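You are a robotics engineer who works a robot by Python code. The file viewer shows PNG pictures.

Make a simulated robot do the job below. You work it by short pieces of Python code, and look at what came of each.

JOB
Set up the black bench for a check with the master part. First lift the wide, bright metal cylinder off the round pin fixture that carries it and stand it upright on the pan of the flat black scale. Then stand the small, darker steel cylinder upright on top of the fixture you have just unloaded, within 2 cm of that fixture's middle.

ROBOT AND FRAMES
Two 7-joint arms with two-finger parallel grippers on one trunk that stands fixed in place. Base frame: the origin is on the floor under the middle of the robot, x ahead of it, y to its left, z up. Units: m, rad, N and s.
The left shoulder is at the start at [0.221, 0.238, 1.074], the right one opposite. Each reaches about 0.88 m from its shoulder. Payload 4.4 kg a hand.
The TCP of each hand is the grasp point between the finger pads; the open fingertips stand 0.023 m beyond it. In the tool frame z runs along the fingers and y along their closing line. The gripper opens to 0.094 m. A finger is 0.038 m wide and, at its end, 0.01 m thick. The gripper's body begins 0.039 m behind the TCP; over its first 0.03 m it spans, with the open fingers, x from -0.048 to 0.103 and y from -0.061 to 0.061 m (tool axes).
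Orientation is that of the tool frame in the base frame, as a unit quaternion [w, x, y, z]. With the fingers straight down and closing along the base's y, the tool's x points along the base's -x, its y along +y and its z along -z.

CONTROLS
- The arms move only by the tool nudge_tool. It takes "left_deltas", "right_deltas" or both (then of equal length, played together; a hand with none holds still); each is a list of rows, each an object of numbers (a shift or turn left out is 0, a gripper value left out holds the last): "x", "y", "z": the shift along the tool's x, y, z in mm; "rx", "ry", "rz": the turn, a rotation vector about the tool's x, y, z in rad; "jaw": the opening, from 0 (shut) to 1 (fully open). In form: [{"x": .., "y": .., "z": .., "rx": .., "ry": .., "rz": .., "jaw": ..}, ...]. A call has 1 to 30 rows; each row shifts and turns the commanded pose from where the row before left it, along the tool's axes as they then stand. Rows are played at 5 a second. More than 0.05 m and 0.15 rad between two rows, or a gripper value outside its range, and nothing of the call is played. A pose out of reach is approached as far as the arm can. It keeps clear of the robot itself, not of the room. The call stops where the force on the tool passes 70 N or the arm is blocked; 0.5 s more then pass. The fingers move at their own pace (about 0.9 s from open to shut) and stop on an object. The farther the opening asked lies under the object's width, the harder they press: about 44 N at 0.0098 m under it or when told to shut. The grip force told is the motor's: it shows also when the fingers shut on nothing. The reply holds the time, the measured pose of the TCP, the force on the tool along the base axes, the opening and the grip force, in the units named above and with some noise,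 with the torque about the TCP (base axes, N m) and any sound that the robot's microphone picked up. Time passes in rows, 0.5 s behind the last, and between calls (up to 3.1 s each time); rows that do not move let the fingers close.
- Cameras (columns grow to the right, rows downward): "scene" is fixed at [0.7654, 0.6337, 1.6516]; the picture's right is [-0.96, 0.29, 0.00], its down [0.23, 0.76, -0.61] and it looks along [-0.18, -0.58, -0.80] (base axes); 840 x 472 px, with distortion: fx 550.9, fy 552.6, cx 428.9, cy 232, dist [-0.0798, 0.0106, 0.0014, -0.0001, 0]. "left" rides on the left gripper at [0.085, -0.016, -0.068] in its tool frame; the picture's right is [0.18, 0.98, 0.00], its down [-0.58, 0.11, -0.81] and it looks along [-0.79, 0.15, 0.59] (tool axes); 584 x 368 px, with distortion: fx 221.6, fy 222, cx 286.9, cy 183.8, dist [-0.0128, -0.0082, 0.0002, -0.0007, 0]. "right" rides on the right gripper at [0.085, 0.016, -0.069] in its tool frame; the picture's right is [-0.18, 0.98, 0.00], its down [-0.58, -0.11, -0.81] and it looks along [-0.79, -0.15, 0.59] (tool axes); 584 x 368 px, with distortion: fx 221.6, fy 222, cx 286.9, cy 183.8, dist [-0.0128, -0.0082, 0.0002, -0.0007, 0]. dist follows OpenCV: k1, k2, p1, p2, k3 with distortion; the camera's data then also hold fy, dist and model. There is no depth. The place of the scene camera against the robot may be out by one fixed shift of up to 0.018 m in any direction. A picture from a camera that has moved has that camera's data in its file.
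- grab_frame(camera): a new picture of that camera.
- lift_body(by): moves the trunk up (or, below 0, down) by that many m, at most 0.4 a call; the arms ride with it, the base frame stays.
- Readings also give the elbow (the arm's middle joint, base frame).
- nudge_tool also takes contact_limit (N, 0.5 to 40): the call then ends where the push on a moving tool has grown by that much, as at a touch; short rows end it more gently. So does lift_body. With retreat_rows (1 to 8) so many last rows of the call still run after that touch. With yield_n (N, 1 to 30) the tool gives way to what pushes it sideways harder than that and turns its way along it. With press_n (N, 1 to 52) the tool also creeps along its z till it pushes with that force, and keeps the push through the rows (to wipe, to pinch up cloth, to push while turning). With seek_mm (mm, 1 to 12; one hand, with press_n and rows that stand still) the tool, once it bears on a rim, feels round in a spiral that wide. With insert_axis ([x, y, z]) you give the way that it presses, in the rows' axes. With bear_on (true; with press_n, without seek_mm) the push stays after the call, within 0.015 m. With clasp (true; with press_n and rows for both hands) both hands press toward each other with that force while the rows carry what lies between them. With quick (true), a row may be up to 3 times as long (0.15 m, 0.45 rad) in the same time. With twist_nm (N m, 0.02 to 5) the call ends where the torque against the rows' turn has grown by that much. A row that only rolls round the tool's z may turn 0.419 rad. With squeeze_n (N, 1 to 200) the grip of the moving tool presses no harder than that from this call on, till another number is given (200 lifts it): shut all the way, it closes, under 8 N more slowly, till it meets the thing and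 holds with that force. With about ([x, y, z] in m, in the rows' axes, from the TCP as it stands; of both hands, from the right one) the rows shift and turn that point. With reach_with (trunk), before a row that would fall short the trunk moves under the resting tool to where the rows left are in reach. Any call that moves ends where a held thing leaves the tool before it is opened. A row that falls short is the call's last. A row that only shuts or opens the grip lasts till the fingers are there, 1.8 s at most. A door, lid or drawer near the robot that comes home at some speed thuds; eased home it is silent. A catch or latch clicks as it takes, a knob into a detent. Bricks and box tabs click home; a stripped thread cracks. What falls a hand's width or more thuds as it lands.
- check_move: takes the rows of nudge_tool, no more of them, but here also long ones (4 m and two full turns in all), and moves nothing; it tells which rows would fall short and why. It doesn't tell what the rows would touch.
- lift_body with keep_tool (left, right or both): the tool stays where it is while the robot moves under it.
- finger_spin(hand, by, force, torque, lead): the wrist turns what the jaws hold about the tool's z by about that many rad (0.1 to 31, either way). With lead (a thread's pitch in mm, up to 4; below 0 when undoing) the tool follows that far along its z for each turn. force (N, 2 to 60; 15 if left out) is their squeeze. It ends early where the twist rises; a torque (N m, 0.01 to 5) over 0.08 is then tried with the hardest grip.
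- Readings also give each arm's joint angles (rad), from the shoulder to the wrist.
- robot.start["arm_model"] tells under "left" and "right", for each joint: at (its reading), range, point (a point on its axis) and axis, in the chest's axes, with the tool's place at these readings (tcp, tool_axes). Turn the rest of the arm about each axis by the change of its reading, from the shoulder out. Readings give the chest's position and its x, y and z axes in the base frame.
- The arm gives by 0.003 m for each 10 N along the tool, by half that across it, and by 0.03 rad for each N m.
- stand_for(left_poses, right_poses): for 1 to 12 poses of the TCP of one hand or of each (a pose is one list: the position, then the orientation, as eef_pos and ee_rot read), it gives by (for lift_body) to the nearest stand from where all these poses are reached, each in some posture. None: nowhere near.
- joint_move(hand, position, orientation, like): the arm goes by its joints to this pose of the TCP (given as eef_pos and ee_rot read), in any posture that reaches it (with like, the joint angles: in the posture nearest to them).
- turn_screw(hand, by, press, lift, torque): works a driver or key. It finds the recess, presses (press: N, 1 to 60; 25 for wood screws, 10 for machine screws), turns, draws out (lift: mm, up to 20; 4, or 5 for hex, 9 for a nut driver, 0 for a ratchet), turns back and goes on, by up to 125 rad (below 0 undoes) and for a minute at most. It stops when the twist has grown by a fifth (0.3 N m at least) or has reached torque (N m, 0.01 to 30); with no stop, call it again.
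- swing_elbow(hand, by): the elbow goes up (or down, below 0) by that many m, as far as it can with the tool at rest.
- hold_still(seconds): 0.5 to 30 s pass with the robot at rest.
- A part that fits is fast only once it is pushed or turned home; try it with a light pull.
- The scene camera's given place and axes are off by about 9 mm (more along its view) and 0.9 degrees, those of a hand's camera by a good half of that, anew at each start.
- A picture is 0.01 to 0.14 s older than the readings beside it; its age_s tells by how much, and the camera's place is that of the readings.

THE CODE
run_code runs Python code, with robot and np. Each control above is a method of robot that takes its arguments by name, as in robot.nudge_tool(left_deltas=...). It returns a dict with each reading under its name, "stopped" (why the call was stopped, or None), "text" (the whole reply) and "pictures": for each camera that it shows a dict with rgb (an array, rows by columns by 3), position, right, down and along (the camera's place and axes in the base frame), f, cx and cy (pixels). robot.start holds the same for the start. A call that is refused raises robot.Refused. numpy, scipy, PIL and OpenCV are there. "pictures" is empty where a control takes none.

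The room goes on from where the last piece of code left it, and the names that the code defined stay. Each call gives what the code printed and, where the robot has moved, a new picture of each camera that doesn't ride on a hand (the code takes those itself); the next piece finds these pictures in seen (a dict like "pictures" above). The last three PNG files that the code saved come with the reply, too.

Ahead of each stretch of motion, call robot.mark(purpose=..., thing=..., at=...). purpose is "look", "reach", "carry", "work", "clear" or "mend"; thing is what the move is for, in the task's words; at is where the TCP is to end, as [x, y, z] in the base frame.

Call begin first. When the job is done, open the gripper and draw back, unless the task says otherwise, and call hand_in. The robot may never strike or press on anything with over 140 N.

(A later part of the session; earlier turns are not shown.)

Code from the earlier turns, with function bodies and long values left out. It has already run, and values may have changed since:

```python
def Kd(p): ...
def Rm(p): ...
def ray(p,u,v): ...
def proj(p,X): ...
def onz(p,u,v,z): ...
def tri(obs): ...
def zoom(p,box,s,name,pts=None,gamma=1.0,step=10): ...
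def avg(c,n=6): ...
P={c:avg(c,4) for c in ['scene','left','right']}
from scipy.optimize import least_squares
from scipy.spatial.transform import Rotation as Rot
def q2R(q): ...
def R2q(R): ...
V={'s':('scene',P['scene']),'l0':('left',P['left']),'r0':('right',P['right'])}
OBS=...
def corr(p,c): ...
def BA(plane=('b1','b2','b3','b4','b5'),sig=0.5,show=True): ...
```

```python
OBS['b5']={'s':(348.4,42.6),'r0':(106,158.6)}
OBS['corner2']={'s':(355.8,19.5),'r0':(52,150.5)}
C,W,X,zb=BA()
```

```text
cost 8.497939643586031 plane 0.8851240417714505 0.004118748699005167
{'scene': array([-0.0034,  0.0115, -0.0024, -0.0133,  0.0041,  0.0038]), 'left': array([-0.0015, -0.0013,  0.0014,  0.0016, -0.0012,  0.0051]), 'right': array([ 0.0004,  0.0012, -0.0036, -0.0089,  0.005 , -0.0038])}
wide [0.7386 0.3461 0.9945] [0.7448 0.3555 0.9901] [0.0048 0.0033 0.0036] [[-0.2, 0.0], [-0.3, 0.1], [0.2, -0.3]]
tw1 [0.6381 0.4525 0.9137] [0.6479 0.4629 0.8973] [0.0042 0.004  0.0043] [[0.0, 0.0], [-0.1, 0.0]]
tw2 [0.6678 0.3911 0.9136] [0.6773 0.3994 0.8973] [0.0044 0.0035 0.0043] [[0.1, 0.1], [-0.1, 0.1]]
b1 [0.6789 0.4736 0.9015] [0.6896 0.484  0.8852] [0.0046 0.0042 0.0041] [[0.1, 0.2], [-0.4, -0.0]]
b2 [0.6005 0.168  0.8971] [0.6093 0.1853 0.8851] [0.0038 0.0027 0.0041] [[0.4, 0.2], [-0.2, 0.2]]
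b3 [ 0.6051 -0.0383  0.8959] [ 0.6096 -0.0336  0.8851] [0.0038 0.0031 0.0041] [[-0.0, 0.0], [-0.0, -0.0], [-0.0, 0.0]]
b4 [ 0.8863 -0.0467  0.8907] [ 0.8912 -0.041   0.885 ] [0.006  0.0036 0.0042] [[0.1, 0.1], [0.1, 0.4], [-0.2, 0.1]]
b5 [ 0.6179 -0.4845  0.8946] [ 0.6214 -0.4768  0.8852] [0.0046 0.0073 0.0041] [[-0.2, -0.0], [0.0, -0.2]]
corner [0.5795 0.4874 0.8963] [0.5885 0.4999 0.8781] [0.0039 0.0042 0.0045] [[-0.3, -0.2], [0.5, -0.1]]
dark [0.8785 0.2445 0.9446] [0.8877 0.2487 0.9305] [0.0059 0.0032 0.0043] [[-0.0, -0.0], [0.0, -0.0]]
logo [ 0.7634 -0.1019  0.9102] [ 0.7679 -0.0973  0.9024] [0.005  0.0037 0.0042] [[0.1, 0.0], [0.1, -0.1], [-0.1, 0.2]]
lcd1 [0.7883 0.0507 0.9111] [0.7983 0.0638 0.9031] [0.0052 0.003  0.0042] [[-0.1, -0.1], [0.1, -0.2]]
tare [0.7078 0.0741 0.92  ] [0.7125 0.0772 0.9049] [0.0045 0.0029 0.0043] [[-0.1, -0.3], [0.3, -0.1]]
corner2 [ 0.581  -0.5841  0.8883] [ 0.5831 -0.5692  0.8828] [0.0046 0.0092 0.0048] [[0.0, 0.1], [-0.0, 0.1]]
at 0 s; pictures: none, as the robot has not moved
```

```python
S=W['s']
def circ(c,r,z,n=60):
    t=np.linspace(0,2*np.pi,n,endpoint=False); return np.c_[c[0]+r*np.cos(t),c[1]+r*np.sin(t),np.full(n,z)]
def rad(p,c,z,uvs): return [round(float(np.linalg.norm(onz(p,*uv,z)[:2]-c[:2])),4) for uv in uvs]
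print('wide r',rad(S,X['wide'],X['wide'][2],[(347.2,364),(416.6,361),(383,330),(380,395.3)]))
print('dark r',rad(S,X['dark'],X['dark'][2],[(251.2,341),(286.8,336),(271.5,322.2),(266,354.5)]))
# tower top
for z in np.arange(1.08,1.2,.02): print(z,onz(S,474.5,315.5,z),onz(S,446,315.5,z),onz(S,502.8,315.5,z))
print('tower base',onz(S,459,422,0.897))
for uv in [(267,167),(356,146.5),(382,235),(282,260),(311.3,234.5),(346.8,226.3),(318,195)]: print(uv,onz(S,*uv,.9027))
for z in (.92,.93,.94): print('fix2',onz(S,359.5,285.3,z))
cw=X['wide'];cd=X['dark']
pts=np.r_[circ(cw,.0445,.990),circ(cw,.0445,.94),circ(cw,.047,.93),circ(cw,.047,.882),circ(cd,.025,.9305),circ(cd,.025,.882)]
zoom(S,(240,300,440,440),6,'s.png',proj(S,pts),gamma=.7)
zoom(W['l0'],(190,140,330,240),9,'l.png',proj(W['l0'],pts),gamma=.7)
zoom(W['r0'],(484,115,584,215),10,'r.png',proj(W['r0'],pts),gamma=.7)
```

```text
wide r [0.0435, 0.0445, 0.0438, 0.0443]
dark r [0.0252, 0.0256, 0.0253, 0.025]
1.08 [0.63209044 0.37210382 1.08      ] [0.66347498 0.36233865 1.08      ] [0.60087519 0.38185838 1.08      ]
1.1 [0.63702172 0.38166322 1.1       ] [0.66729831 0.37224278 1.1       ] [0.60690844 0.39107342 1.1       ]
1.12 [0.64195299 0.39122262 1.12      ] [0.67112164 0.38214691 1.12      ] [0.61294168 0.40028846 1.12      ]
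1.1400000000000001 [0.64688426 0.40078202 1.14      ] [0.67494496 0.39205104 1.14      ] [0.61897492 0.40950351 1.14      ]
1.1600000000000001 [0.65181553 0.41034142 1.16      ] [0.67876829 0.40195518 1.16      ] [0.62500816 0.41871855 1.16      ]
1.1800000000000002 [0.6567468  0.41990082 1.18      ] [0.68259161 0.41185931 1.18      ] [0.6310414  0.42793359 1.18      ]
tower base [0.66238431 0.43105496 0.897     ]
(267, 167) [ 0.8505901  -0.11467073  0.9027    ]
(356, 146.5) [ 0.68065898 -0.11677954  0.9027    ]
(382, 235) [0.6847195  0.10000243 0.9027    ]
(282, 260) [0.85300621 0.1004785  0.9027    ]
(311.3, 234.5) [0.79812493 0.0637852  0.9027    ]
(346.8, 226.3) [0.73730027 0.06464206 0.9027    ]
(318, 195) [ 0.7716819  -0.01871062  0.9027    ]
fix2 [0.74340634 0.19483688 0.92      ]
fix2 [0.74379684 0.20100388 0.93      ]
fix2 [0.74418734 0.20717087 0.94      ]
at 0 s; pictures: s.png, l.png, r.png
```

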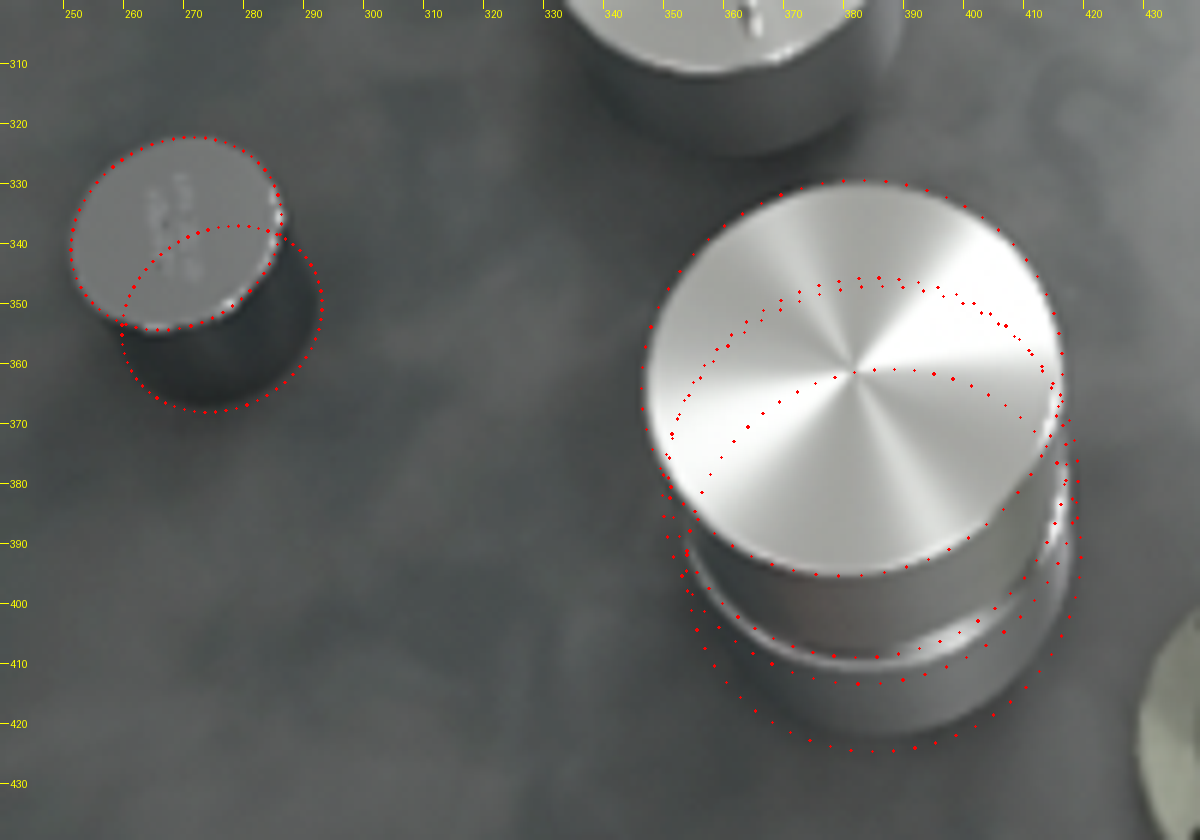

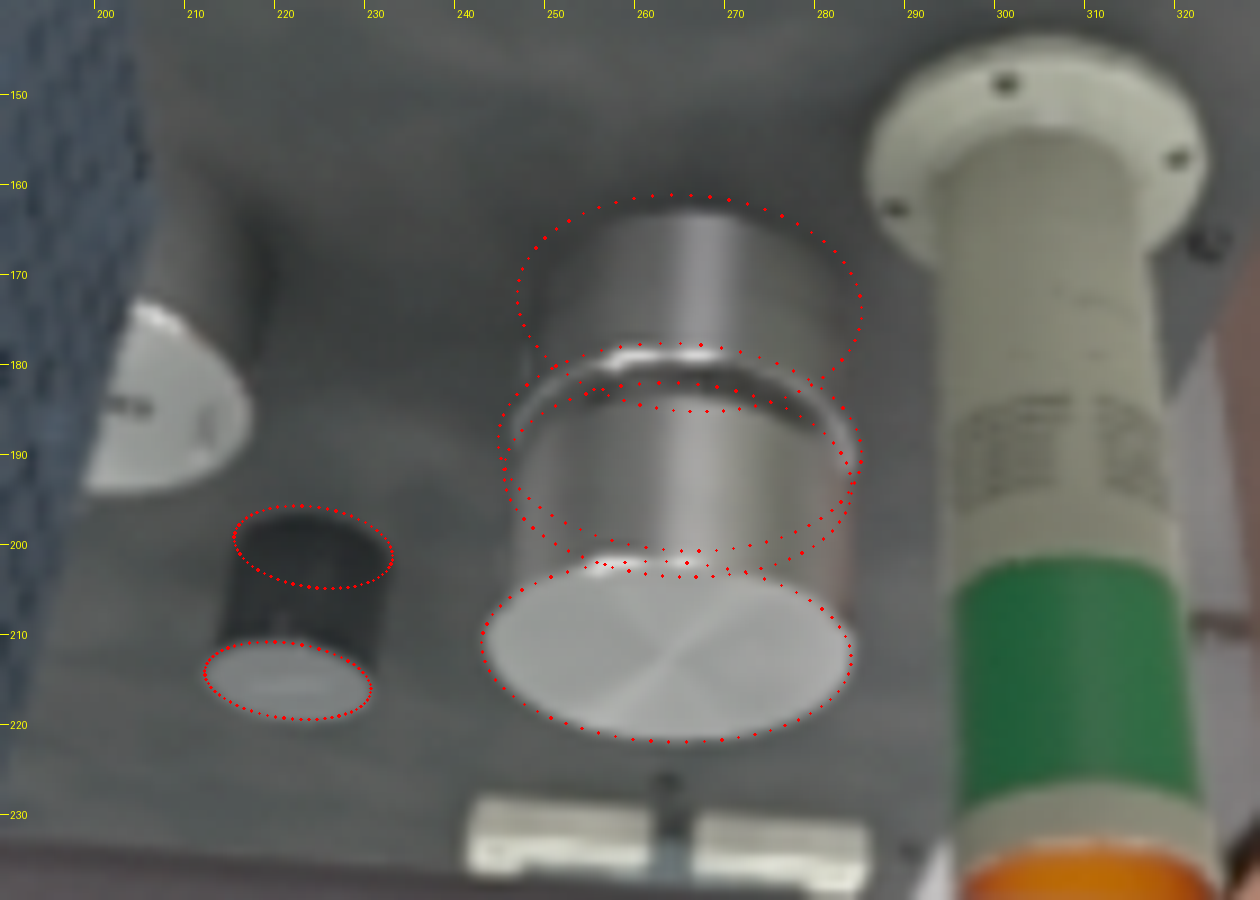

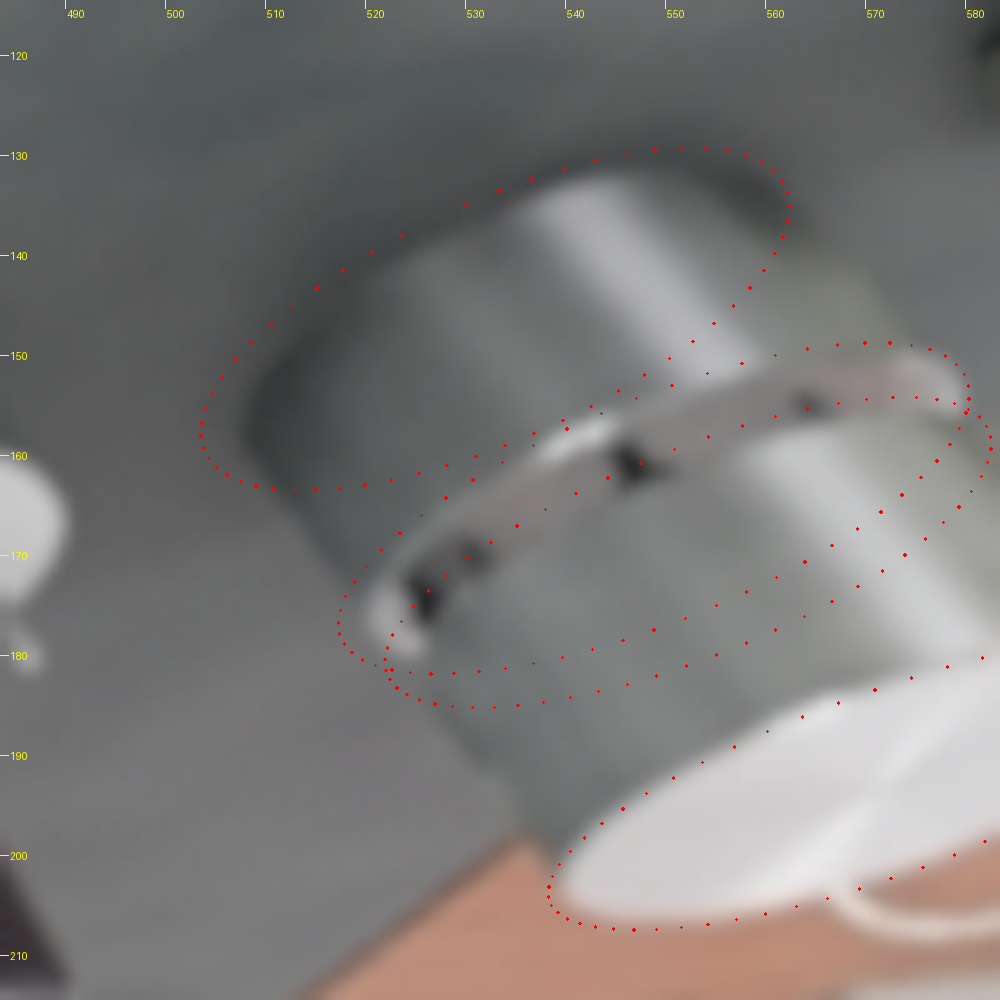

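```python
AM=robot.start['arm_model']
def fk(hand,q,st):
    m=AM[hand]; R=np.eye(3); t=np.zeros(3); pts=[]; axs=[]
    for i in range(7):
        p=np.array(m['point'][i]);a=np.array(m['axis'][i]);a=a/np.linalg.norm(a)
        pts.append(R@p+t); axs.append(R@a)
        Ri=Rot.from_rotvec(a*(q[i]-m['at'][i])).as_matrix()
        t=t+R@(p-Ri@p); R=R@Ri
    tcp=R@np.array(m['tcp'])+t; Rt=R@np.array(m['tool_axes']).T
    Rc=np.array(st['chest axes']).T; pc=np.array(st['chest position'])
    return Rc@tcp+pc,Rc@Rt,np.array(pts)@Rc.T+pc,np.array(axs)@Rc.T
st=robot.start
allp=[]
for h in('left','right'):
    o=fk(h,st[h+'_joint angles'],st); print(np.round(o[0],4),np.round(o[1],3),np.round(o[2],3),np.round(o[3],2),sep='\n'); allp+=list(o[2])+[o[0]]
zoom(S,(560,0,840,300),4,'s.png',proj(S,np.array(allp)),gamma=.6,step=20)
zoom(S,(420,0,680,120),4,'r.png',proj(S,np.array(allp)),gamma=.6,step=20)
r=robot.check_move(left_deltas=[{'x':-340,'y':0,'z':100}]); print(r)
```

```text
[0.4034 0.3451 1.1576]
[[-1.  0. -0.]
 [ 0.  1. -0.]
 [ 0. -0. -1.]]
[[0.193 0.171 1.068]
 [0.222 0.239 1.073]
 [0.178 0.322 1.135]
 [0.102 0.515 1.297]
 [0.206 0.472 1.321]
 [0.404 0.345 1.32 ]
 [0.404 0.345 1.265]]
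[[-0.16 -0.96 -0.25]
 [ 0.54 -0.3   0.79]
 [ 0.39 -0.74 -0.55]
 [ 0.43  0.67 -0.6 ]
 [-0.84  0.54  0.01]
 [-0.54 -0.84  0.  ]
 [ 0.    0.    1.  ]]
[ 0.4535 -0.0778  1.1098]
[[-1.    -0.001  0.001]
 [-0.001  1.    -0.   ]
 [-0.001 -0.    -1.   ]]
[[ 0.193 -0.17   1.068]
 [ 0.226 -0.235  1.084]
 [ 0.326 -0.285  1.096]
 [ 0.569 -0.378  1.141]
 [ 0.55  -0.277  1.194]
 [ 0.453 -0.078  1.272]
 [ 0.453 -0.078  1.217]]
[[ 0.16 -0.96  0.25]
 [-0.01 -0.25 -0.97]
 [ 0.89 -0.45  0.1 ]
 [-0.34 -0.48  0.81]
 [-0.41  0.85  0.33]
 [ 0.9   0.44  0.  ]
 [ 0.   -0.   -1.  ]]
{'stopped': None, 'text': 'every row is in reach', 'every row is in reach': '', 'pictures': {}}
at 0 s; pictures: scene, s.png, r.png
```

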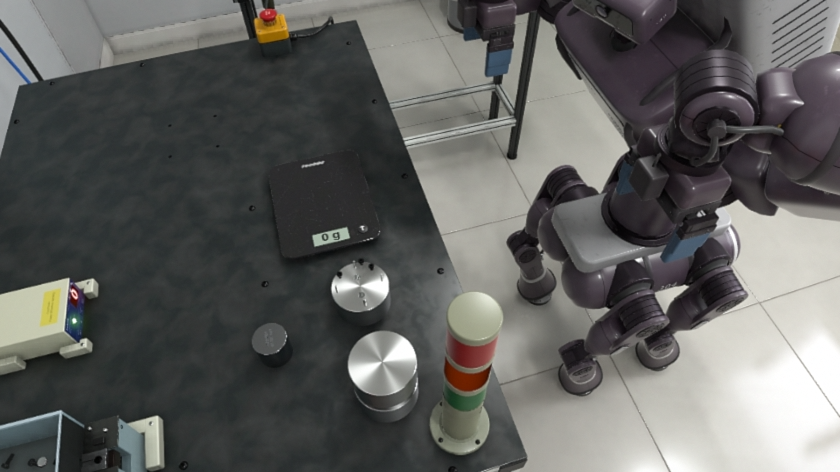

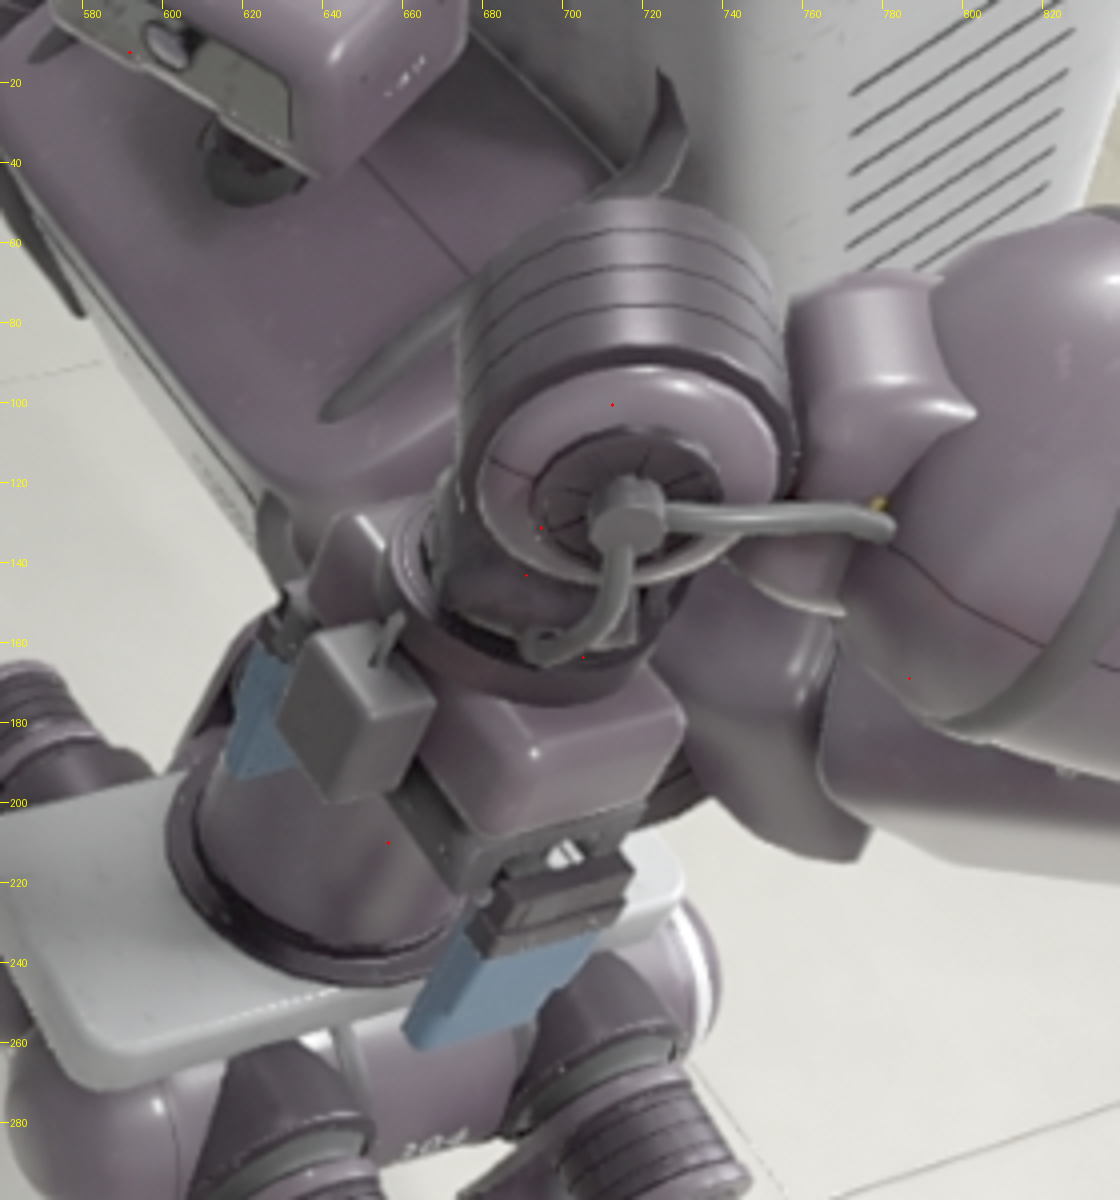

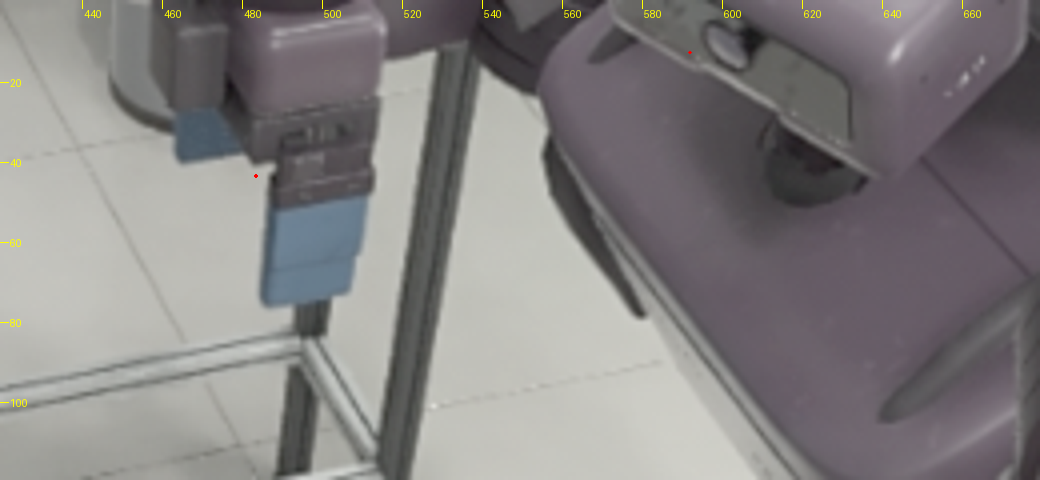

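```python
TW=np.array([0.662,0.431]); TWZ=1.208; TWR=0.027
def Rtool(az,tilt,top):
    # az: horizontal direction in which the fingers point; tilt from vertical; top: camera on upper side
    a=np.radians(az);t=np.radians(tilt);h=np.array([np.cos(a),np.sin(a),0]);u=np.array([0,0,1.])
    z=h*np.sin(t)-u*np.cos(t); x=(h*np.cos(t)+u*np.sin(t))*(1 if top else -1)
    return np.stack([x,np.cross(z,x),z],1)
def jac(hand,q,st):
    p,R,pts,axs=fk(hand,q,st); return p,R,pts,np.r_[np.cross(axs,p-pts).T,axs.T]
def ik(hand,q,pt,Rt,st,it=30):
    q=np.array(q,float); rg=np.array(AM[hand]['range'])
    for i in range(it):
        p,R,pts,J=jac(hand,q,st); e=np.r_[pt-p,Rot.from_matrix(Rt@R.T).as_rotvec()]
        if np.linalg.norm(e)<2e-4: break
        act=np.ones(7,bool)
        for k in range(3):
            Jk=J*act; dq=Jk.T@np.linalg.solve(Jk@Jk.T+1e-4*np.eye(6),e)
            bad=((q+dq>rg[:,1])&(q>=rg[:,1]-1e-6))|((q+dq<rg[:,0])&(q<=rg[:,0]+1e-6))
            if not bad.any(): break
            act&=~bad
        dq*=min(1,.3/np.abs(dq).max()); q=np.clip(q+dq,rg[:,0],rg[:,1])
    return q,np.linalg.norm(e)
def dtw(P_):
    P_=np.atleast_2d(P_); r=np.linalg.norm(P_[:,:2]-TW,axis=1)-TWR; dz=P_[:,2]-TWZ
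    return np.where(dz>0,np.hypot(np.maximum(r,0),dz),r)
def box(x,y,z,n=4): return np.array([[a,b,c] for a in np.linspace(*x,n) for b in np.linspace(*y,n) for c in np.linspace(*z,n)])
HAND=np.r_[box((-.019,.019),(-.058,.058),(-.02,.023)),box((-.022,.022),(-.066,.066),(-.055,-.02)),box((-.028,.028),(-.055,.055),(-.1,-.05)),box((-.05,-.02),(-.02,.02),(-.095,-.045)),box((.02,.105),(-.04,.04),(-.1,-.045))]
def clear(hand,q,st):
    p,R,pts,axs=fk(hand,q,st); w=pts[5]; d=pts[4]-w; d/=np.linalg.norm(d)
    fa=w+np.outer(np.linspace(.10,.34,14),d)
    return dict(hand=round(dtw(p+HAND@R.T).min(),3),wrist=round(dtw(w).min()-.05,3),fore=round(dtw(fa).min()-.062,3))
from scipy.spatial.transform import Slerp
def sim(hand,q,way,st,n=15):
    p0,R0,_,_=fk(hand,q,st); out=[]
    for p1,R1 in way:
        sl=Slerp([0,1],Rot.from_matrix([R0,R1])); mn=1
        for s in np.linspace(0,1,n+1)[1:]:
            q,e=ik(hand,q,p0+(p1-p0)*s,sl(s).as_matrix(),st); mn=min(mn,min(clear(hand,q,st).values()))
        out.append((q,e,mn)); p0,R0=p1,R1
    return out
G=np.array([.745,.3555,.978])
for hand in('left','right'):
  for top in(0,1):
    for az in ((30,50,70,90) if hand=='left' else (50,)):
      for tilt in(20,30,45):
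        R=Rtool(az,tilt,top)
        o=sim(hand,st[hand+'_joint angles'],[(np.array([.66,.26,1.09]),R),(G+[0,0,.05],R),(G,R)],st,8)
        q,e,mn=o[-1]
        print(hand,top,az,tilt,round(e,4),np.round(q,2),np.round(fk(hand,q,st)[2][3],2),clear(hand,q,st))
```

```text
left 0 30 20 0.0001 [-0.13  2.55  0.42  1.73  1.9  -0.86  1.23] [0.41 0.45 1.29] {'hand': np.float64(0.014), 'wrist': np.float64(0.032), 'fore': np.float64(-0.013)}
left 0 30 30 0.0002 [-0.1   2.54  0.4   1.82  1.61 -0.81  1.49] [0.41 0.45 1.3 ] {'hand': np.float64(0.014), 'wrist': np.float64(0.04), 'fore': np.float64(0.004)}
left 0 30 45 0.0002 [-0.11  2.53  0.41  1.95  1.13 -0.87  1.89] [0.41 0.45 1.29] {'hand': np.float64(0.014), 'wrist': np.float64(0.057), 'fore': np.float64(0.026)}
left 0 50 20 0.0001 [-0.2   2.56  0.52  1.68  1.87 -1.02  1.59] [0.43 0.44 1.29] {'hand': np.float64(0.019), 'wrist': np.float64(0.05), 'fore': np.float64(-0.009)}
left 0 50 30 0.0001 [-0.21  2.55  0.55  1.76  1.61 -1.05  1.79] [0.43 0.44 1.28] {'hand': np.float64(0.019), 'wrist': np.float64(0.064), 'fore': np.float64(0.008)}
left 0 50 45 0.0001 [-0.27  2.54  0.62  1.85  1.26 -1.19  2.04] [0.43 0.45 1.27] {'hand': np.float64(0.019), 'wrist': np.float64(0.087), 'fore': np.float64(0.026)}
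left 0 70 20 0.0001 [-0.29  2.57  0.62  1.61  1.87 -1.18  1.9 ] [0.44 0.44 1.27] {'hand': np.float64(0.02), 'wrist': np.float64(0.066), 'fore': np.float64(-0.01)}
left 0 70 30 0.0001 [-0.35  2.56  0.72  1.66  1.65 -1.28  2.04] [0.45 0.44 1.26] {'hand': np.float64(0.021), 'wrist': np.float64(0.084), 'fore': np.float64(0.003)}
left 0 70 45 0.0001 [-0.49  2.55  0.9   1.71  1.34 -1.5   2.19] [0.46 0.44 1.24] {'hand': np.float64(0.021), 'wrist': np.float64(0.111), 'fore': np.float64(0.013)}
left 0 90 20 0.0001 [-0.39  2.57  0.75  1.53  1.89 -1.34  2.19] [0.45 0.44 1.26] {'hand': np.float64(0.029), 'wrist': np.float64(0.078), 'fore': np.float64(-0.017)}
left 0 90 30 0.0001 [-0.5   2.57  0.9   1.54  1.69 -1.5   2.28] [0.46 0.44 1.24] {'hand': np.float64(0.027), 'wrist': np.float64(0.1), 'fore': np.float64(-0.009)}
left 0 90 45 0.0002 [-0.75  2.57  1.23  1.54  1.36 -1.81  2.34] [0.48 0.45 1.19] {'hand': np.float64(0.025), 'wrist': np.float64(0.13), 'fore': np.float64(-0.006)}
left 1 30 20 0.0001 [-0.21  2.47  0.56  1.72  1.81 -0.95 -1.88] [0.41 0.47 1.27] {'hand': np.float64(0.014), 'wrist': np.float64(0.032), 'fore': np.float64(-0.018)}
left 1 30 30 0.0002 [-0.16  2.47  0.51  1.82  1.55 -0.89 -1.65] [0.41 0.47 1.28] {'hand': np.float64(0.014), 'wrist': np.float64(0.04), 'fore': np.float64(-0.0)}
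left 1 30 45 0.0002 [-0.13  2.5   0.44  1.94  1.12 -0.89 -1.27] [0.41 0.46 1.29] {'hand': np.float64(0.014), 'wrist': np.float64(0.057), 'fore': np.float64(0.024)}
left 1 50 20 0.0001 [-0.23  2.54  0.56  1.68  1.84 -1.04 -1.54] [0.43 0.45 1.28] {'hand': np.float64(0.019), 'wrist': np.float64(0.05), 'fore': np.float64(-0.011)}
left 1 50 30 0.0001 [-0.21  2.55  0.55  1.76  1.61 -1.05 -1.35] [0.43 0.44 1.28] {'hand': np.float64(0.019), 'wrist': np.float64(0.064), 'fore': np.float64(0.008)}
left 1 50 45 0.0001 [-0.27  2.54  0.62  1.85  1.26 -1.19 -1.1 ] [0.43 0.45 1.27] {'hand': np.float64(0.019), 'wrist': np.float64(0.087), 'fore': np.float64(0.026)}
left 1 70 20 0.0001 [-0.29  2.57  0.62  1.61  1.87 -1.18 -1.24] [0.44 0.44 1.27] {'hand': np.float64(0.02), 'wrist': np.float64(0.066), 'fore': np.float64(-0.01)}
left 1 70 30 0.0001 [-0.35  2.56  0.72  1.66  1.65 -1.28 -1.1 ] [0.45 0.44 1.26] {'hand': np.float64(0.021), 'wrist': np.float64(0.084), 'fore': np.float64(0.003)}
left 1 70 45 0.0001 [-0.49  2.55  0.9   1.71  1.34 -1.5  -0.96] [0.46 0.44 1.24] {'hand': np.float64(0.021), 'wrist': np.float64(0.111), 'fore': np.float64(0.013)}
left 1 90 20 0.0001 [-0.39  2.57  0.75  1.53  1.89 -1.34 -0.95] [0.45 0.44 1.26] {'hand': np.float64(0.016), 'wrist': np.float64(0.078), 'fore': np.float64(-0.017)}
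left 1 90 30 0.0001 [-0.5   2.57  0.9   1.54  1.69 -1.5  -0.86] [0.46 0.44 1.24] {'hand': np.float64(0.017), 'wrist': np.float64(0.1), 'fore': np.float64(-0.009)}
left 1 90 45 0.0002 [-0.75  2.57  1.23  1.54  1.36 -1.81 -0.8 ] [0.48 0.45 1.19] {'hand': np.float64(0.025), 'wrist': np.float64(0.13), 'fore': np.float64(-0.006)}
right 0 50 20 0.0134 [ 2.34 -0.2  -1.05  0.34  1.3  -1.32  0.15] [0.5  0.03 1.1 ] {'hand': np.float64(0.02), 'wrist': np.float64(0.055), 'fore': np.float64(0.122)}
right 0 50 30 0.0001 [ 2.25 -0.08 -1.06  0.62  1.19 -1.19  0.31] [ 0.53 -0.01  1.08] {'hand': np.float64(0.019), 'wrist': np.float64(0.064), 'fore': np.float64(0.14)}
right 0 50 45 0.0001 [ 2.15  0.05 -1.11  0.94  0.98 -1.    0.54] [ 0.56 -0.06  1.06] {'hand': np.float64(0.019), 'wrist': np.float64(0.087), 'fore': np.float64(0.171)}
code9:21: RuntimeWarning: divide by zero encountered in scalar divide
  dq*=min(1,.3/np.abs(dq).max()); q=np.clip(q+dq,rg[:,0],rg[:,1])
right 1 50 20 0.0642 [ 2.42 -0.25 -2.47  0.03  2.86 -1.26  3.  ] [0.49 0.03 1.09] {'hand': np.float64(0.068), 'wrist': np.float64(0.103), 'fore': np.float64(0.143)}
right 1 50 30 0.0582 [ 2.41 -0.27 -2.46  0.03  2.86 -1.07  3.  ] [0.49 0.04 1.08] {'hand': np.float64(0.064), 'wrist': np.float64(0.099), 'fore': np.float64(0.14)}
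right 1 50 45 0.0403 [ 1.86 -0.4   0.09  0.89 -0.   -1.27  3.  ] [0.47 0.03 0.96] {'hand': np.float64(0.056), 'wrist': np.float64(0.114), 'fore': np.float64(0.159)}
at 0 s; pictures: none, as the robot has not moved
```

```python
def rows_for(p0,R0,way):
    rows=[]
    for p1,R1 in way:
        d=R0.T@(np.array(p1)-p0)*1000; r=Rot.from_matrix(R0.T@R1).as_rotvec()
        rows.append(dict(zip(['x','y','z','rx','ry','rz'],map(float,np.r_[d,r])))); p0,R0=np.array(p1),R1
    return rows
pR=np.array(st['right_eef_pos']);RR=q2R(st['right_ee_rot'])
D=np.array([.888,.249,.928]); SC=np.array([.768,-.02,.938])
for tilt in(22,26,30,35):
    R=Rtool(50,tilt,0); Rd=Rtool(38,tilt,0); Rs=Rtool(30,tilt,0)
    way=[([.66,.26,1.07],R),(G+[0,0,.05],R),(G,R),(G+[0,0,.05],R),(SC+[0,0,.09],Rs),(SC,Rs),(SC+[0,0,.07],Rs),(D+[0,0,.06],Rd),(D,Rd)]
    print(tilt,robot.check_move(right_deltas=rows_for(pR,RR,way))['text'])
    print(robot.stand_for(right_poses=[list(map(float,list(p)+R2q(R_))) for p,R_ in way])['text'])
```

```text
22 right hand would fall short: row 2, 3, 4, 5, 8, 9 (row 2: the arm would meet the robot's body; short by 0.079 m and 0.0 rad; no clear posture reaches the last pose from here; with reach_with the robot looks for a place from which the rows are in reach)
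by: None
26 right hand would fall short: row 2, 3, 4, 5, 8, 9 (row 2: the arm would meet the robot's body; short by 0.068 m and 0.0 rad; no clear posture reaches the last pose from here; with reach_with the robot looks for a place from which the rows are in reach)
by: None
30 right hand would fall short: row 2, 3, 4, 8, 9 (row 2: the arm would meet the robot's body; short by 0.056 m and 0.0 rad; no clear posture reaches the last pose from here; with reach_with the robot looks for a place from which the rows are in reach)
by: None
35 right hand would fall short: row 2, 3, 4, 8, 9 (row 2: the arm would meet the robot's body; short by 0.046 m and 0.0 rad; no clear posture reaches the last pose from here; with reach_with the robot looks for a place from which the rows are in reach)
by: None
at 0 s; pictures: scene
```

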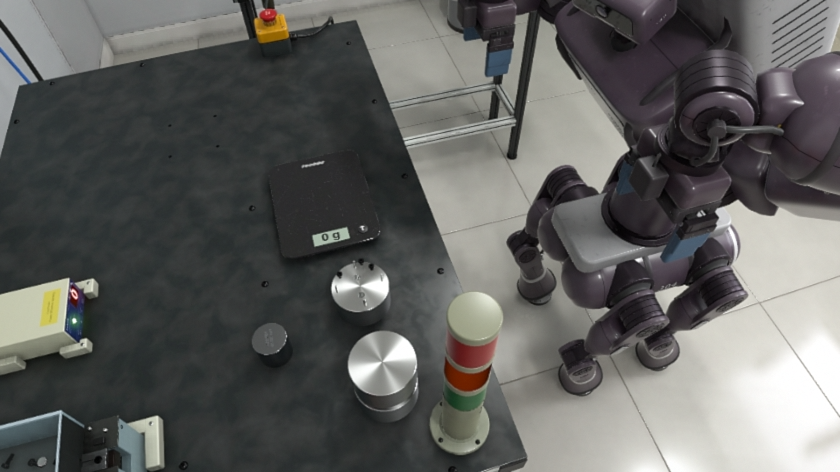

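```python
import warnings; warnings.filterwarnings('ignore')
def manifold(q,p,R,n=14,step=.16):
    out=[q]; prev=None
    for i in range(n):
        J=jac('left',q,st)[3]; nv=np.linalg.svd(J)[2][-1]
        if prev is None:
            if fk('left',q+.01*nv,st)[2][3][2]>fk('left',q,st)[2][3][2]: nv=-nv
        elif nv@prev<0: nv=-nv
        prev=nv; q,e=ik('left',q+step*nv,p,R,st); out.append(q)
    return out
for az in(25,35,45,55):
  for tilt in(45,55,65):
    R=Rtool(az,tilt,1); Gp=X['wide']-R@np.array([.012,0,.0437*np.sin(np.radians(tilt))-.033])
    o=sim('left',st['left_joint angles'],[(np.array([.62,.24,1.09]),R),(Gp+[0,0,.05],R),(Gp,R)],st,8)
    q=o[-1][0]; c=clear('left',q,st)
    print(az,tilt,np.round(Gp,3),np.round(q,2),float(c['hand']),float(c['wrist']))
    print('   ',[(float(round(fk('left',k,st)[2][3][2],2)),float(clear('left',k,st)['fore'])) for k in manifold(q,Gp,R)[::2]])
```

```text
25 45 [0.738 0.353 0.98 ] [-0.1   2.46  0.43  1.98  1.09 -0.86 -1.33] 0.01 0.053
    [(1.29, 0.027), (1.25, 0.022), (1.22, 0.019), (1.2, 0.017), (1.18, 0.016), (1.16, 0.015), (1.15, 0.014), (1.15, 0.015)]
25 55 [0.736 0.352 0.982] [-0.11  2.48  0.41  2.05  0.81 -0.94 -1.08] 0.01 0.066
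    [(1.29, 0.04), (1.25, 0.035), (1.22, 0.033), (1.2, 0.031), (1.18, 0.03), (1.16, 0.029), (1.15, 0.029), (1.15, 0.029)]
25 65 [0.735 0.351 0.982] [-0.18  2.47  0.44  2.1   0.56 -1.09 -0.92] 0.01 0.077
    [(1.28, 0.049), (1.24, 0.045), (1.21, 0.042), (1.19, 0.041), (1.17, 0.041), (1.15, 0.04), (1.15, 0.04), (1.15, 0.04)]
35 45 [0.739 0.351 0.98 ] [-0.14  2.52  0.47  1.95  1.16 -0.97 -1.21] 0.016 0.069
    [(1.29, 0.032), (1.26, 0.025), (1.23, 0.02), (1.2, 0.018), (1.18, 0.016), (1.16, 0.014), (1.14, 0.014), (1.14, 0.014)]
35 55 [0.737 0.35  0.982] [-0.19  2.51  0.51  2.01  0.92 -1.1  -1.04] 0.016 0.083
    [(1.28, 0.043), (1.25, 0.037), (1.22, 0.033), (1.19, 0.03), (1.17, 0.029), (1.15, 0.028), (1.14, 0.027), (1.14, 0.027)]
35 65 [0.736 0.349 0.982] [-0.28  2.49  0.58  2.05  0.7  -1.26 -0.93] 0.016 0.095
    [(1.27, 0.049), (1.23, 0.044), (1.2, 0.041), (1.18, 0.039), (1.15, 0.038), (1.14, 0.037), (1.14, 0.037), (1.14, 0.037)]
45 45 [0.74  0.351 0.98 ] [-0.22  2.53  0.58  1.9   1.23 -1.13 -1.13] 0.019 0.084
    [(1.28, 0.032), (1.25, 0.024), (1.22, 0.019), (1.19, 0.015), (1.17, 0.013), (1.14, 0.012), (1.14, 0.012), (1.14, 0.012)]
45 55 [0.738 0.349 0.982] [-0.31  2.51  0.66  1.95  1.   -1.28 -1.01] 0.02 0.1
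    [(1.26, 0.04), (1.23, 0.033), (1.2, 0.028), (1.18, 0.025), (1.15, 0.024), (1.13, 0.023), (1.14, 0.023), (1.14, 0.023)]
45 65 [0.737 0.348 0.982] [-0.41  2.51  0.75  1.99  0.8  -1.44 -0.93] 0.021 0.112
    [(1.25, 0.043), (1.21, 0.038), (1.19, 0.034), (1.16, 0.032), (1.13, 0.031), (1.13, 0.031), (1.13, 0.031), (1.13, 0.031)]
55 45 [0.741 0.35  0.98 ] [-0.32  2.54  0.7   1.84  1.28 -1.28 -1.06] 0.022 0.099
    [(1.27, 0.028), (1.23, 0.019), (1.21, 0.014), (1.18, 0.01), (1.15, 0.008), (1.13, 0.007), (1.13, 0.007), (1.13, 0.007)]
55 55 [0.74  0.348 0.982] [-0.43  2.52  0.82  1.88  1.07 -1.45 -0.97] 0.026 0.115
    [(1.25, 0.033), (1.22, 0.025), (1.19, 0.021), (1.16, 0.018), (1.13, 0.017), (1.13, 0.017), (1.13, 0.017), (1.13, 0.017)]
55 65 [0.738 0.346 0.982] [-0.55  2.52  0.92  1.9   0.88 -1.61 -0.92] 0.026 0.128
    [(1.22, 0.034), (1.19, 0.028), (1.16, 0.025), (1.13, 0.023), (1.12, 0.023), (1.12, 0.023), (1.12, 0.023), (1.12, 0.023)]
at 0 s; pictures: none, as the robot has not moved
```

```python
def clear(hand,q,st):
    p,R,pts,axs=fk(hand,q,st); w=pts[5]; d=pts[4]-w; d/=np.linalg.norm(d)
    fa=w+np.outer(np.linspace(.10,.34,14),d); ua=pts[1]+np.outer(np.linspace(.3,1,8),pts[3]-pts[1])
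    return dict(hand=round(float(dtw(p+HAND@R.T).min()),3),wrist=round(float(dtw(w).min()-.05),3),fore=round(float(dtw(fa).min()-.062),3),upper=round(float(dtw(ua).min()-.07),3))
TILT=55
RG=Rtool(38,TILT,1); G=X['wide']-RG@np.array([.012,0,.003])
PRE=G-RG[:,2]*.085
def show(way,q0):
    o=sim('left',q0,way,st,10)
    for (p,R),(q,e,mn) in zip(way,o):
        print(np.round(p,3),round(e,4),np.round(q,2),np.round(fk('left',q,st)[2][3],2),'min',mn)
        print('     ',[(float(round(fk('left',k,st)[2][3][2],2)),min(clear('left',k,st)['fore'],clear('left',k,st)['upper'])) for k in manifold(q,p,R)[::2]])
pL=np.array(st['left_eef_pos']);RL=q2R(st['left_ee_rot'])
for azs,azd in((0,0),(20,20),(38,38),(10,60)):
    Rs=Rtool(azs,TILT,1);Rd=Rtool(azd,TILT,1)
    way=[(PRE,RG),(G,RG),(G+[0,0,.04],RG),(SC+[0,0,.08],Rs),(SC,Rs),(D+[0,0,.08],Rd),(D,Rd),(G+[0,0,.03],RG)]
    print('==',azs,azd,robot.check_move(left_deltas=rows_for(pL,RL,way))['text'])
    show(way,st['left_joint angles'])
```

```text
== 0 0 every row is in reach
[0.683 0.307 1.031] 0.0 [ 0.03  2.57  0.47  2.18  1.1  -1.23 -0.98] [0.39 0.44 1.32] min 0.034
      [(1.32, 0.101), (1.29, 0.089), (1.26, 0.082), (1.23, 0.077), (1.2, 0.073), (1.18, 0.071), (1.15, 0.069), (1.14, 0.068)]
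[0.737 0.35  0.982] 0.0 [-0.17  2.57  0.47  2.    0.97 -1.1  -0.99] [0.42 0.44 1.29] min 0.017
      [(1.29, 0.047), (1.26, 0.039), (1.23, 0.033), (1.2, 0.03), (1.17, 0.028), (1.15, 0.027), (1.14, 0.026), (1.14, 0.026)]
[0.737 0.35  1.022] 0.0001 [-0.07  2.54  0.46  2.    1.05 -1.12 -1.09] [0.4  0.45 1.3 ] min 0.018
      [(1.3, 0.05), (1.27, 0.042), (1.24, 0.036), (1.21, 0.033), (1.19, 0.03), (1.17, 0.028), (1.14, 0.027), (1.14, 0.027)]
[ 0.768 -0.02   1.018] 0.4406 [-1.    2.57  1.8   1.9   0.77 -1.53 -1.48] [0.49 0.45 1.15] min 0.035
      [(1.15, 0.035), (1.16, 0.035), (1.22, 0.051), (1.22, 0.049), (1.23, 0.056), (1.14, 0.036), (1.15, 0.034), (1.16, 0.035)]
[ 0.768 -0.02   0.938] 0.4854 [-1.15  2.57  1.8   1.92  0.61 -1.55 -1.43] [0.49 0.46 1.11] min 0.032
      [(1.11, 0.032), (1.19, 0.046), (1.11, 0.034), (1.2, 0.048), (1.11, 0.034), (1.19, 0.048), (1.11, 0.034), (1.2, 0.048)]
[0.888 0.249 1.008] 0.0 [-0.98  2.55  1.57  1.49  0.9  -0.82 -1.98] [0.48 0.46 1.15] min -0.019
      [(1.15, -0.019), (1.12, -0.022), (1.11, -0.022), (1.11, -0.022), (1.11, -0.022), (1.11, -0.022), (1.11, -0.022), (1.11, -0.022)]
[0.888 0.249 0.928] 0.0231 [-1.15  2.57  1.65  1.48  0.72 -0.78 -1.87] [0.49 0.46 1.11] min -0.025
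      [(1.11, -0.025), (1.11, -0.022), (1.11, -0.022), (1.11, -0.022), (1.11, -0.022), (1.11, -0.022), (1.11, -0.022), (1.11, -0.022)]
[0.737 0.35  1.012] 0.0 [-1.07  2.28  1.68  1.97  0.75 -1.53 -1.41] [0.41 0.53 1.15] min -0.018
      [(1.15, 0.028), (1.14, 0.027), (1.14, 0.027), (1.14, 0.027), (1.14, 0.027), (1.14, 0.027), (1.14, 0.027), (1.14, 0.027)]
== 20 20 every row is in reach
[0.683 0.307 1.031] 0.0 [ 0.03  2.57  0.47  2.18  1.1  -1.23 -0.98] [0.39 0.44 1.32] min 0.034
      [(1.32, 0.101), (1.29, 0.089), (1.26, 0.082), (1.23, 0.077), (1.2, 0.073), (1.18, 0.071), (1.15, 0.069), (1.14, 0.068)]
[0.737 0.35  0.982] 0.0 [-0.17  2.57  0.47  2.    0.97 -1.1  -0.99] [0.42 0.44 1.29] min 0.017
      [(1.29, 0.047), (1.26, 0.039), (1.23, 0.033), (1.2, 0.03), (1.17, 0.028), (1.15, 0.027), (1.14, 0.026), (1.14, 0.026)]
[0.737 0.35  1.022] 0.0001 [-0.07  2.54  0.46  2.    1.05 -1.12 -1.09] [0.4  0.45 1.3 ] min 0.018
      [(1.3, 0.05), (1.27, 0.042), (1.24, 0.036), (1.21, 0.033), (1.19, 0.03), (1.17, 0.028), (1.14, 0.027), (1.14, 0.027)]
[ 0.768 -0.02   1.018] 0.654 [-0.88  2.57  1.68  1.85  0.95 -1.83 -1.06] [0.49 0.45 1.17] min 0.035
      [(1.17, 0.036), (1.23, 0.059), (1.15, 0.035), (1.16, 0.034), (1.22, 0.051), (1.17, 0.038), (1.23, 0.061), (1.15, 0.035)]
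[ 0.768 -0.02   0.938] 0.7504 [-1.03  2.57  1.68  1.89  0.84 -1.89 -0.95] [0.49 0.46 1.14] min 0.031
      [(1.14, 0.031), (1.2, 0.047), (1.11, 0.033), (1.13, 0.029), (1.19, 0.04), (1.11, 0.039), (1.12, 0.029), (1.19, 0.039)]
[0.888 0.249 1.008] 0.0944 [-1.03  2.57  1.68  1.48  0.77 -1.2  -1.71] [0.49 0.46 1.14] min -0.017
      [(1.14, -0.017), (1.12, -0.017), (1.12, -0.017), (1.12, -0.017), (1.12, -0.017), (1.12, -0.017), (1.12, -0.017), (1.12, -0.017)]
[0.888 0.249 0.928] 0.1268 [-0.94  2.57  1.34  1.5   0.75 -1.06 -1.47] [0.49 0.45 1.15] min -0.024
      [(1.15, -0.02), (1.15, -0.02), (1.15, -0.02), (1.15, -0.02), (1.15, -0.02), (1.15, -0.02), (1.15, -0.02), (1.15, -0.02)]
[0.737 0.35  1.012] 0.0 [-0.81  2.28  1.39  1.97  0.81 -1.46 -1.34] [0.41 0.52 1.18] min -0.013
      [(1.18, 0.029), (1.16, 0.028), (1.14, 0.027), (1.14, 0.027), (1.14, 0.027), (1.14, 0.027), (1.14, 0.027), (1.14, 0.027)]
== 38 38 every row is in reach
[0.683 0.307 1.031] 0.0 [ 0.03  2.57  0.47  2.18  1.1  -1.23 -0.98] [0.39 0.44 1.32] min 0.034
      [(1.32, 0.101), (1.29, 0.089), (1.26, 0.082), (1.23, 0.077), (1.2, 0.073), (1.18, 0.071), (1.15, 0.069), (1.14, 0.068)]
[0.737 0.35  0.982] 0.0 [-0.17  2.57  0.47  2.    0.97 -1.1  -0.99] [0.42 0.44 1.29] min 0.017
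      [(1.29, 0.047), (1.26, 0.039), (1.23, 0.033), (1.2, 0.03), (1.17, 0.028), (1.15, 0.027), (1.14, 0.026), (1.14, 0.026)]
[0.737 0.35  1.022] 0.0001 [-0.07  2.54  0.46  2.    1.05 -1.12 -1.09] [0.4  0.45 1.3 ] min 0.018
      [(1.3, 0.05), (1.27, 0.042), (1.24, 0.036), (1.21, 0.033), (1.19, 0.03), (1.17, 0.028), (1.14, 0.027), (1.14, 0.027)]
[ 0.768 -0.02   1.018] 0.7584 [-0.65  2.57  1.4   1.79  1.25 -1.87 -0.71] [0.47 0.44 1.22] min 0.03
      [(1.22, 0.041), (1.22, 0.047), (1.22, 0.047), (1.22, 0.047), (1.22, 0.047), (1.22, 0.047), (1.22, 0.047), (1.22, 0.047)]
[ 0.768 -0.02   0.938] 0.8531 [-1.    2.57  1.67  1.82  1.04 -2.01 -0.62] [0.49 0.45 1.14] min 0.025
      [(1.14, 0.025), (1.19, 0.038), (1.19, 0.038), (1.19, 0.038), (1.19, 0.038), (1.19, 0.038), (1.19, 0.038), (1.19, 0.038)]
[0.888 0.249 1.008] 0.2221 [-1.01  2.57  1.67  1.44  0.78 -1.5  -1.47] [0.49 0.46 1.14] min -0.022
      [(1.14, -0.022), (1.19, -0.009), (1.12, -0.018), (1.14, -0.024), (1.15, -0.015), (1.12, -0.02), (1.14, -0.024), (1.15, -0.011)]
[0.888 0.249 0.928] 0.2645 [-1.14  2.57  1.67  1.45  0.69 -1.47 -1.37] [0.49 0.46 1.11] min -0.029
      [(1.11, -0.029), (1.11, -0.028), (1.11, -0.028), (1.11, -0.028), (1.11, -0.028), (1.11, -0.028), (1.11, -0.028), (1.11, -0.028)]
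[0.737 0.35  1.012] 0.0 [-1.1   2.28  1.71  1.97  0.74 -1.54 -1.42] [0.41 0.53 1.15] min -0.023
      [(1.15, 0.027), (1.14, 0.027), (1.14, 0.027), (1.14, 0.027), (1.14, 0.027), (1.14, 0.027), (1.14, 0.027), (1.14, 0.027)]
== 10 60 every row is in reach
[0.683 0.307 1.031] 0.0 [ 0.03  2.57  0.47  2.18  1.1  -1.23 -0.98] [0.39 0.44 1.32] min 0.034
      [(1.32, 0.101), (1.29, 0.089), (1.26, 0.082), (1.23, 0.077), (1.2, 0.073), (1.18, 0.071), (1.15, 0.069), (1.14, 0.068)]
[0.737 0.35  0.982] 0.0 [-0.17  2.57  0.47  2.    0.97 -1.1  -0.99] [0.42 0.44 1.29] min 0.017
      [(1.29, 0.047), (1.26, 0.039), (1.23, 0.033), (1.2, 0.03), (1.17, 0.028), (1.15, 0.027), (1.14, 0.026), (1.14, 0.026)]
[0.737 0.35  1.022] 0.0001 [-0.07  2.54  0.46  2.    1.05 -1.12 -1.09] [0.4  0.45 1.3 ] min 0.018
      [(1.3, 0.05), (1.27, 0.042), (1.24, 0.036), (1.21, 0.033), (1.19, 0.03), (1.17, 0.028), (1.14, 0.027), (1.14, 0.027)]
[ 0.768 -0.02   1.018] 0.5504 [-0.64  2.57  1.38  1.88  0.99 -1.53 -1.15] [0.47 0.44 1.22] min 0.046
      [(1.22, 0.049), (1.23, 0.06), (1.15, 0.036), (1.16, 0.035), (1.22, 0.05), (1.23, 0.064), (1.15, 0.035), (1.16, 0.035)]
[ 0.768 -0.02   0.938] 0.6195 [-0.79  2.57  1.38  1.91  0.86 -1.59 -1.05] [0.48 0.45 1.18] min 0.038
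      [(1.18, 0.038), (1.2, 0.049), (1.11, 0.033), (1.2, 0.051), (1.11, 0.033), (1.2, 0.05), (1.11, 0.033), (1.2, 0.05)]
[0.888 0.249 1.008] 0.3886 [-0.81  2.57  1.38  1.36  1.05 -1.75 -1.1 ] [0.48 0.45 1.18] min -0.029
      [(1.18, -0.029), (1.19, -0.01), (1.13, -0.03), (1.14, -0.037), (1.18, -0.028), (1.19, -0.007), (1.13, -0.031), (1.14, -0.037)]
[0.888 0.249 0.928] 0.4364 [-0.93  2.57  1.38  1.37  0.99 -1.73 -1.  ] [0.49 0.45 1.15] min -0.037
      [(1.15, -0.037), (1.15, -0.036), (1.11, -0.039), (1.15, -0.036), (1.15, -0.036), (1.15, -0.036), (1.15, -0.036), (1.15, -0.036)]
[0.737 0.35  1.012] 0.0 [-0.81  2.28  1.38  1.97  0.81 -1.46 -1.34] [0.41 0.52 1.18] min -0.03
      [(1.18, 0.03), (1.16, 0.028), (1.14, 0.027), (1.14, 0.027), (1.14, 0.027), (1.14, 0.027), (1.14, 0.027), (1.14, 0.027)]
at 0 s; pictures: scene
```

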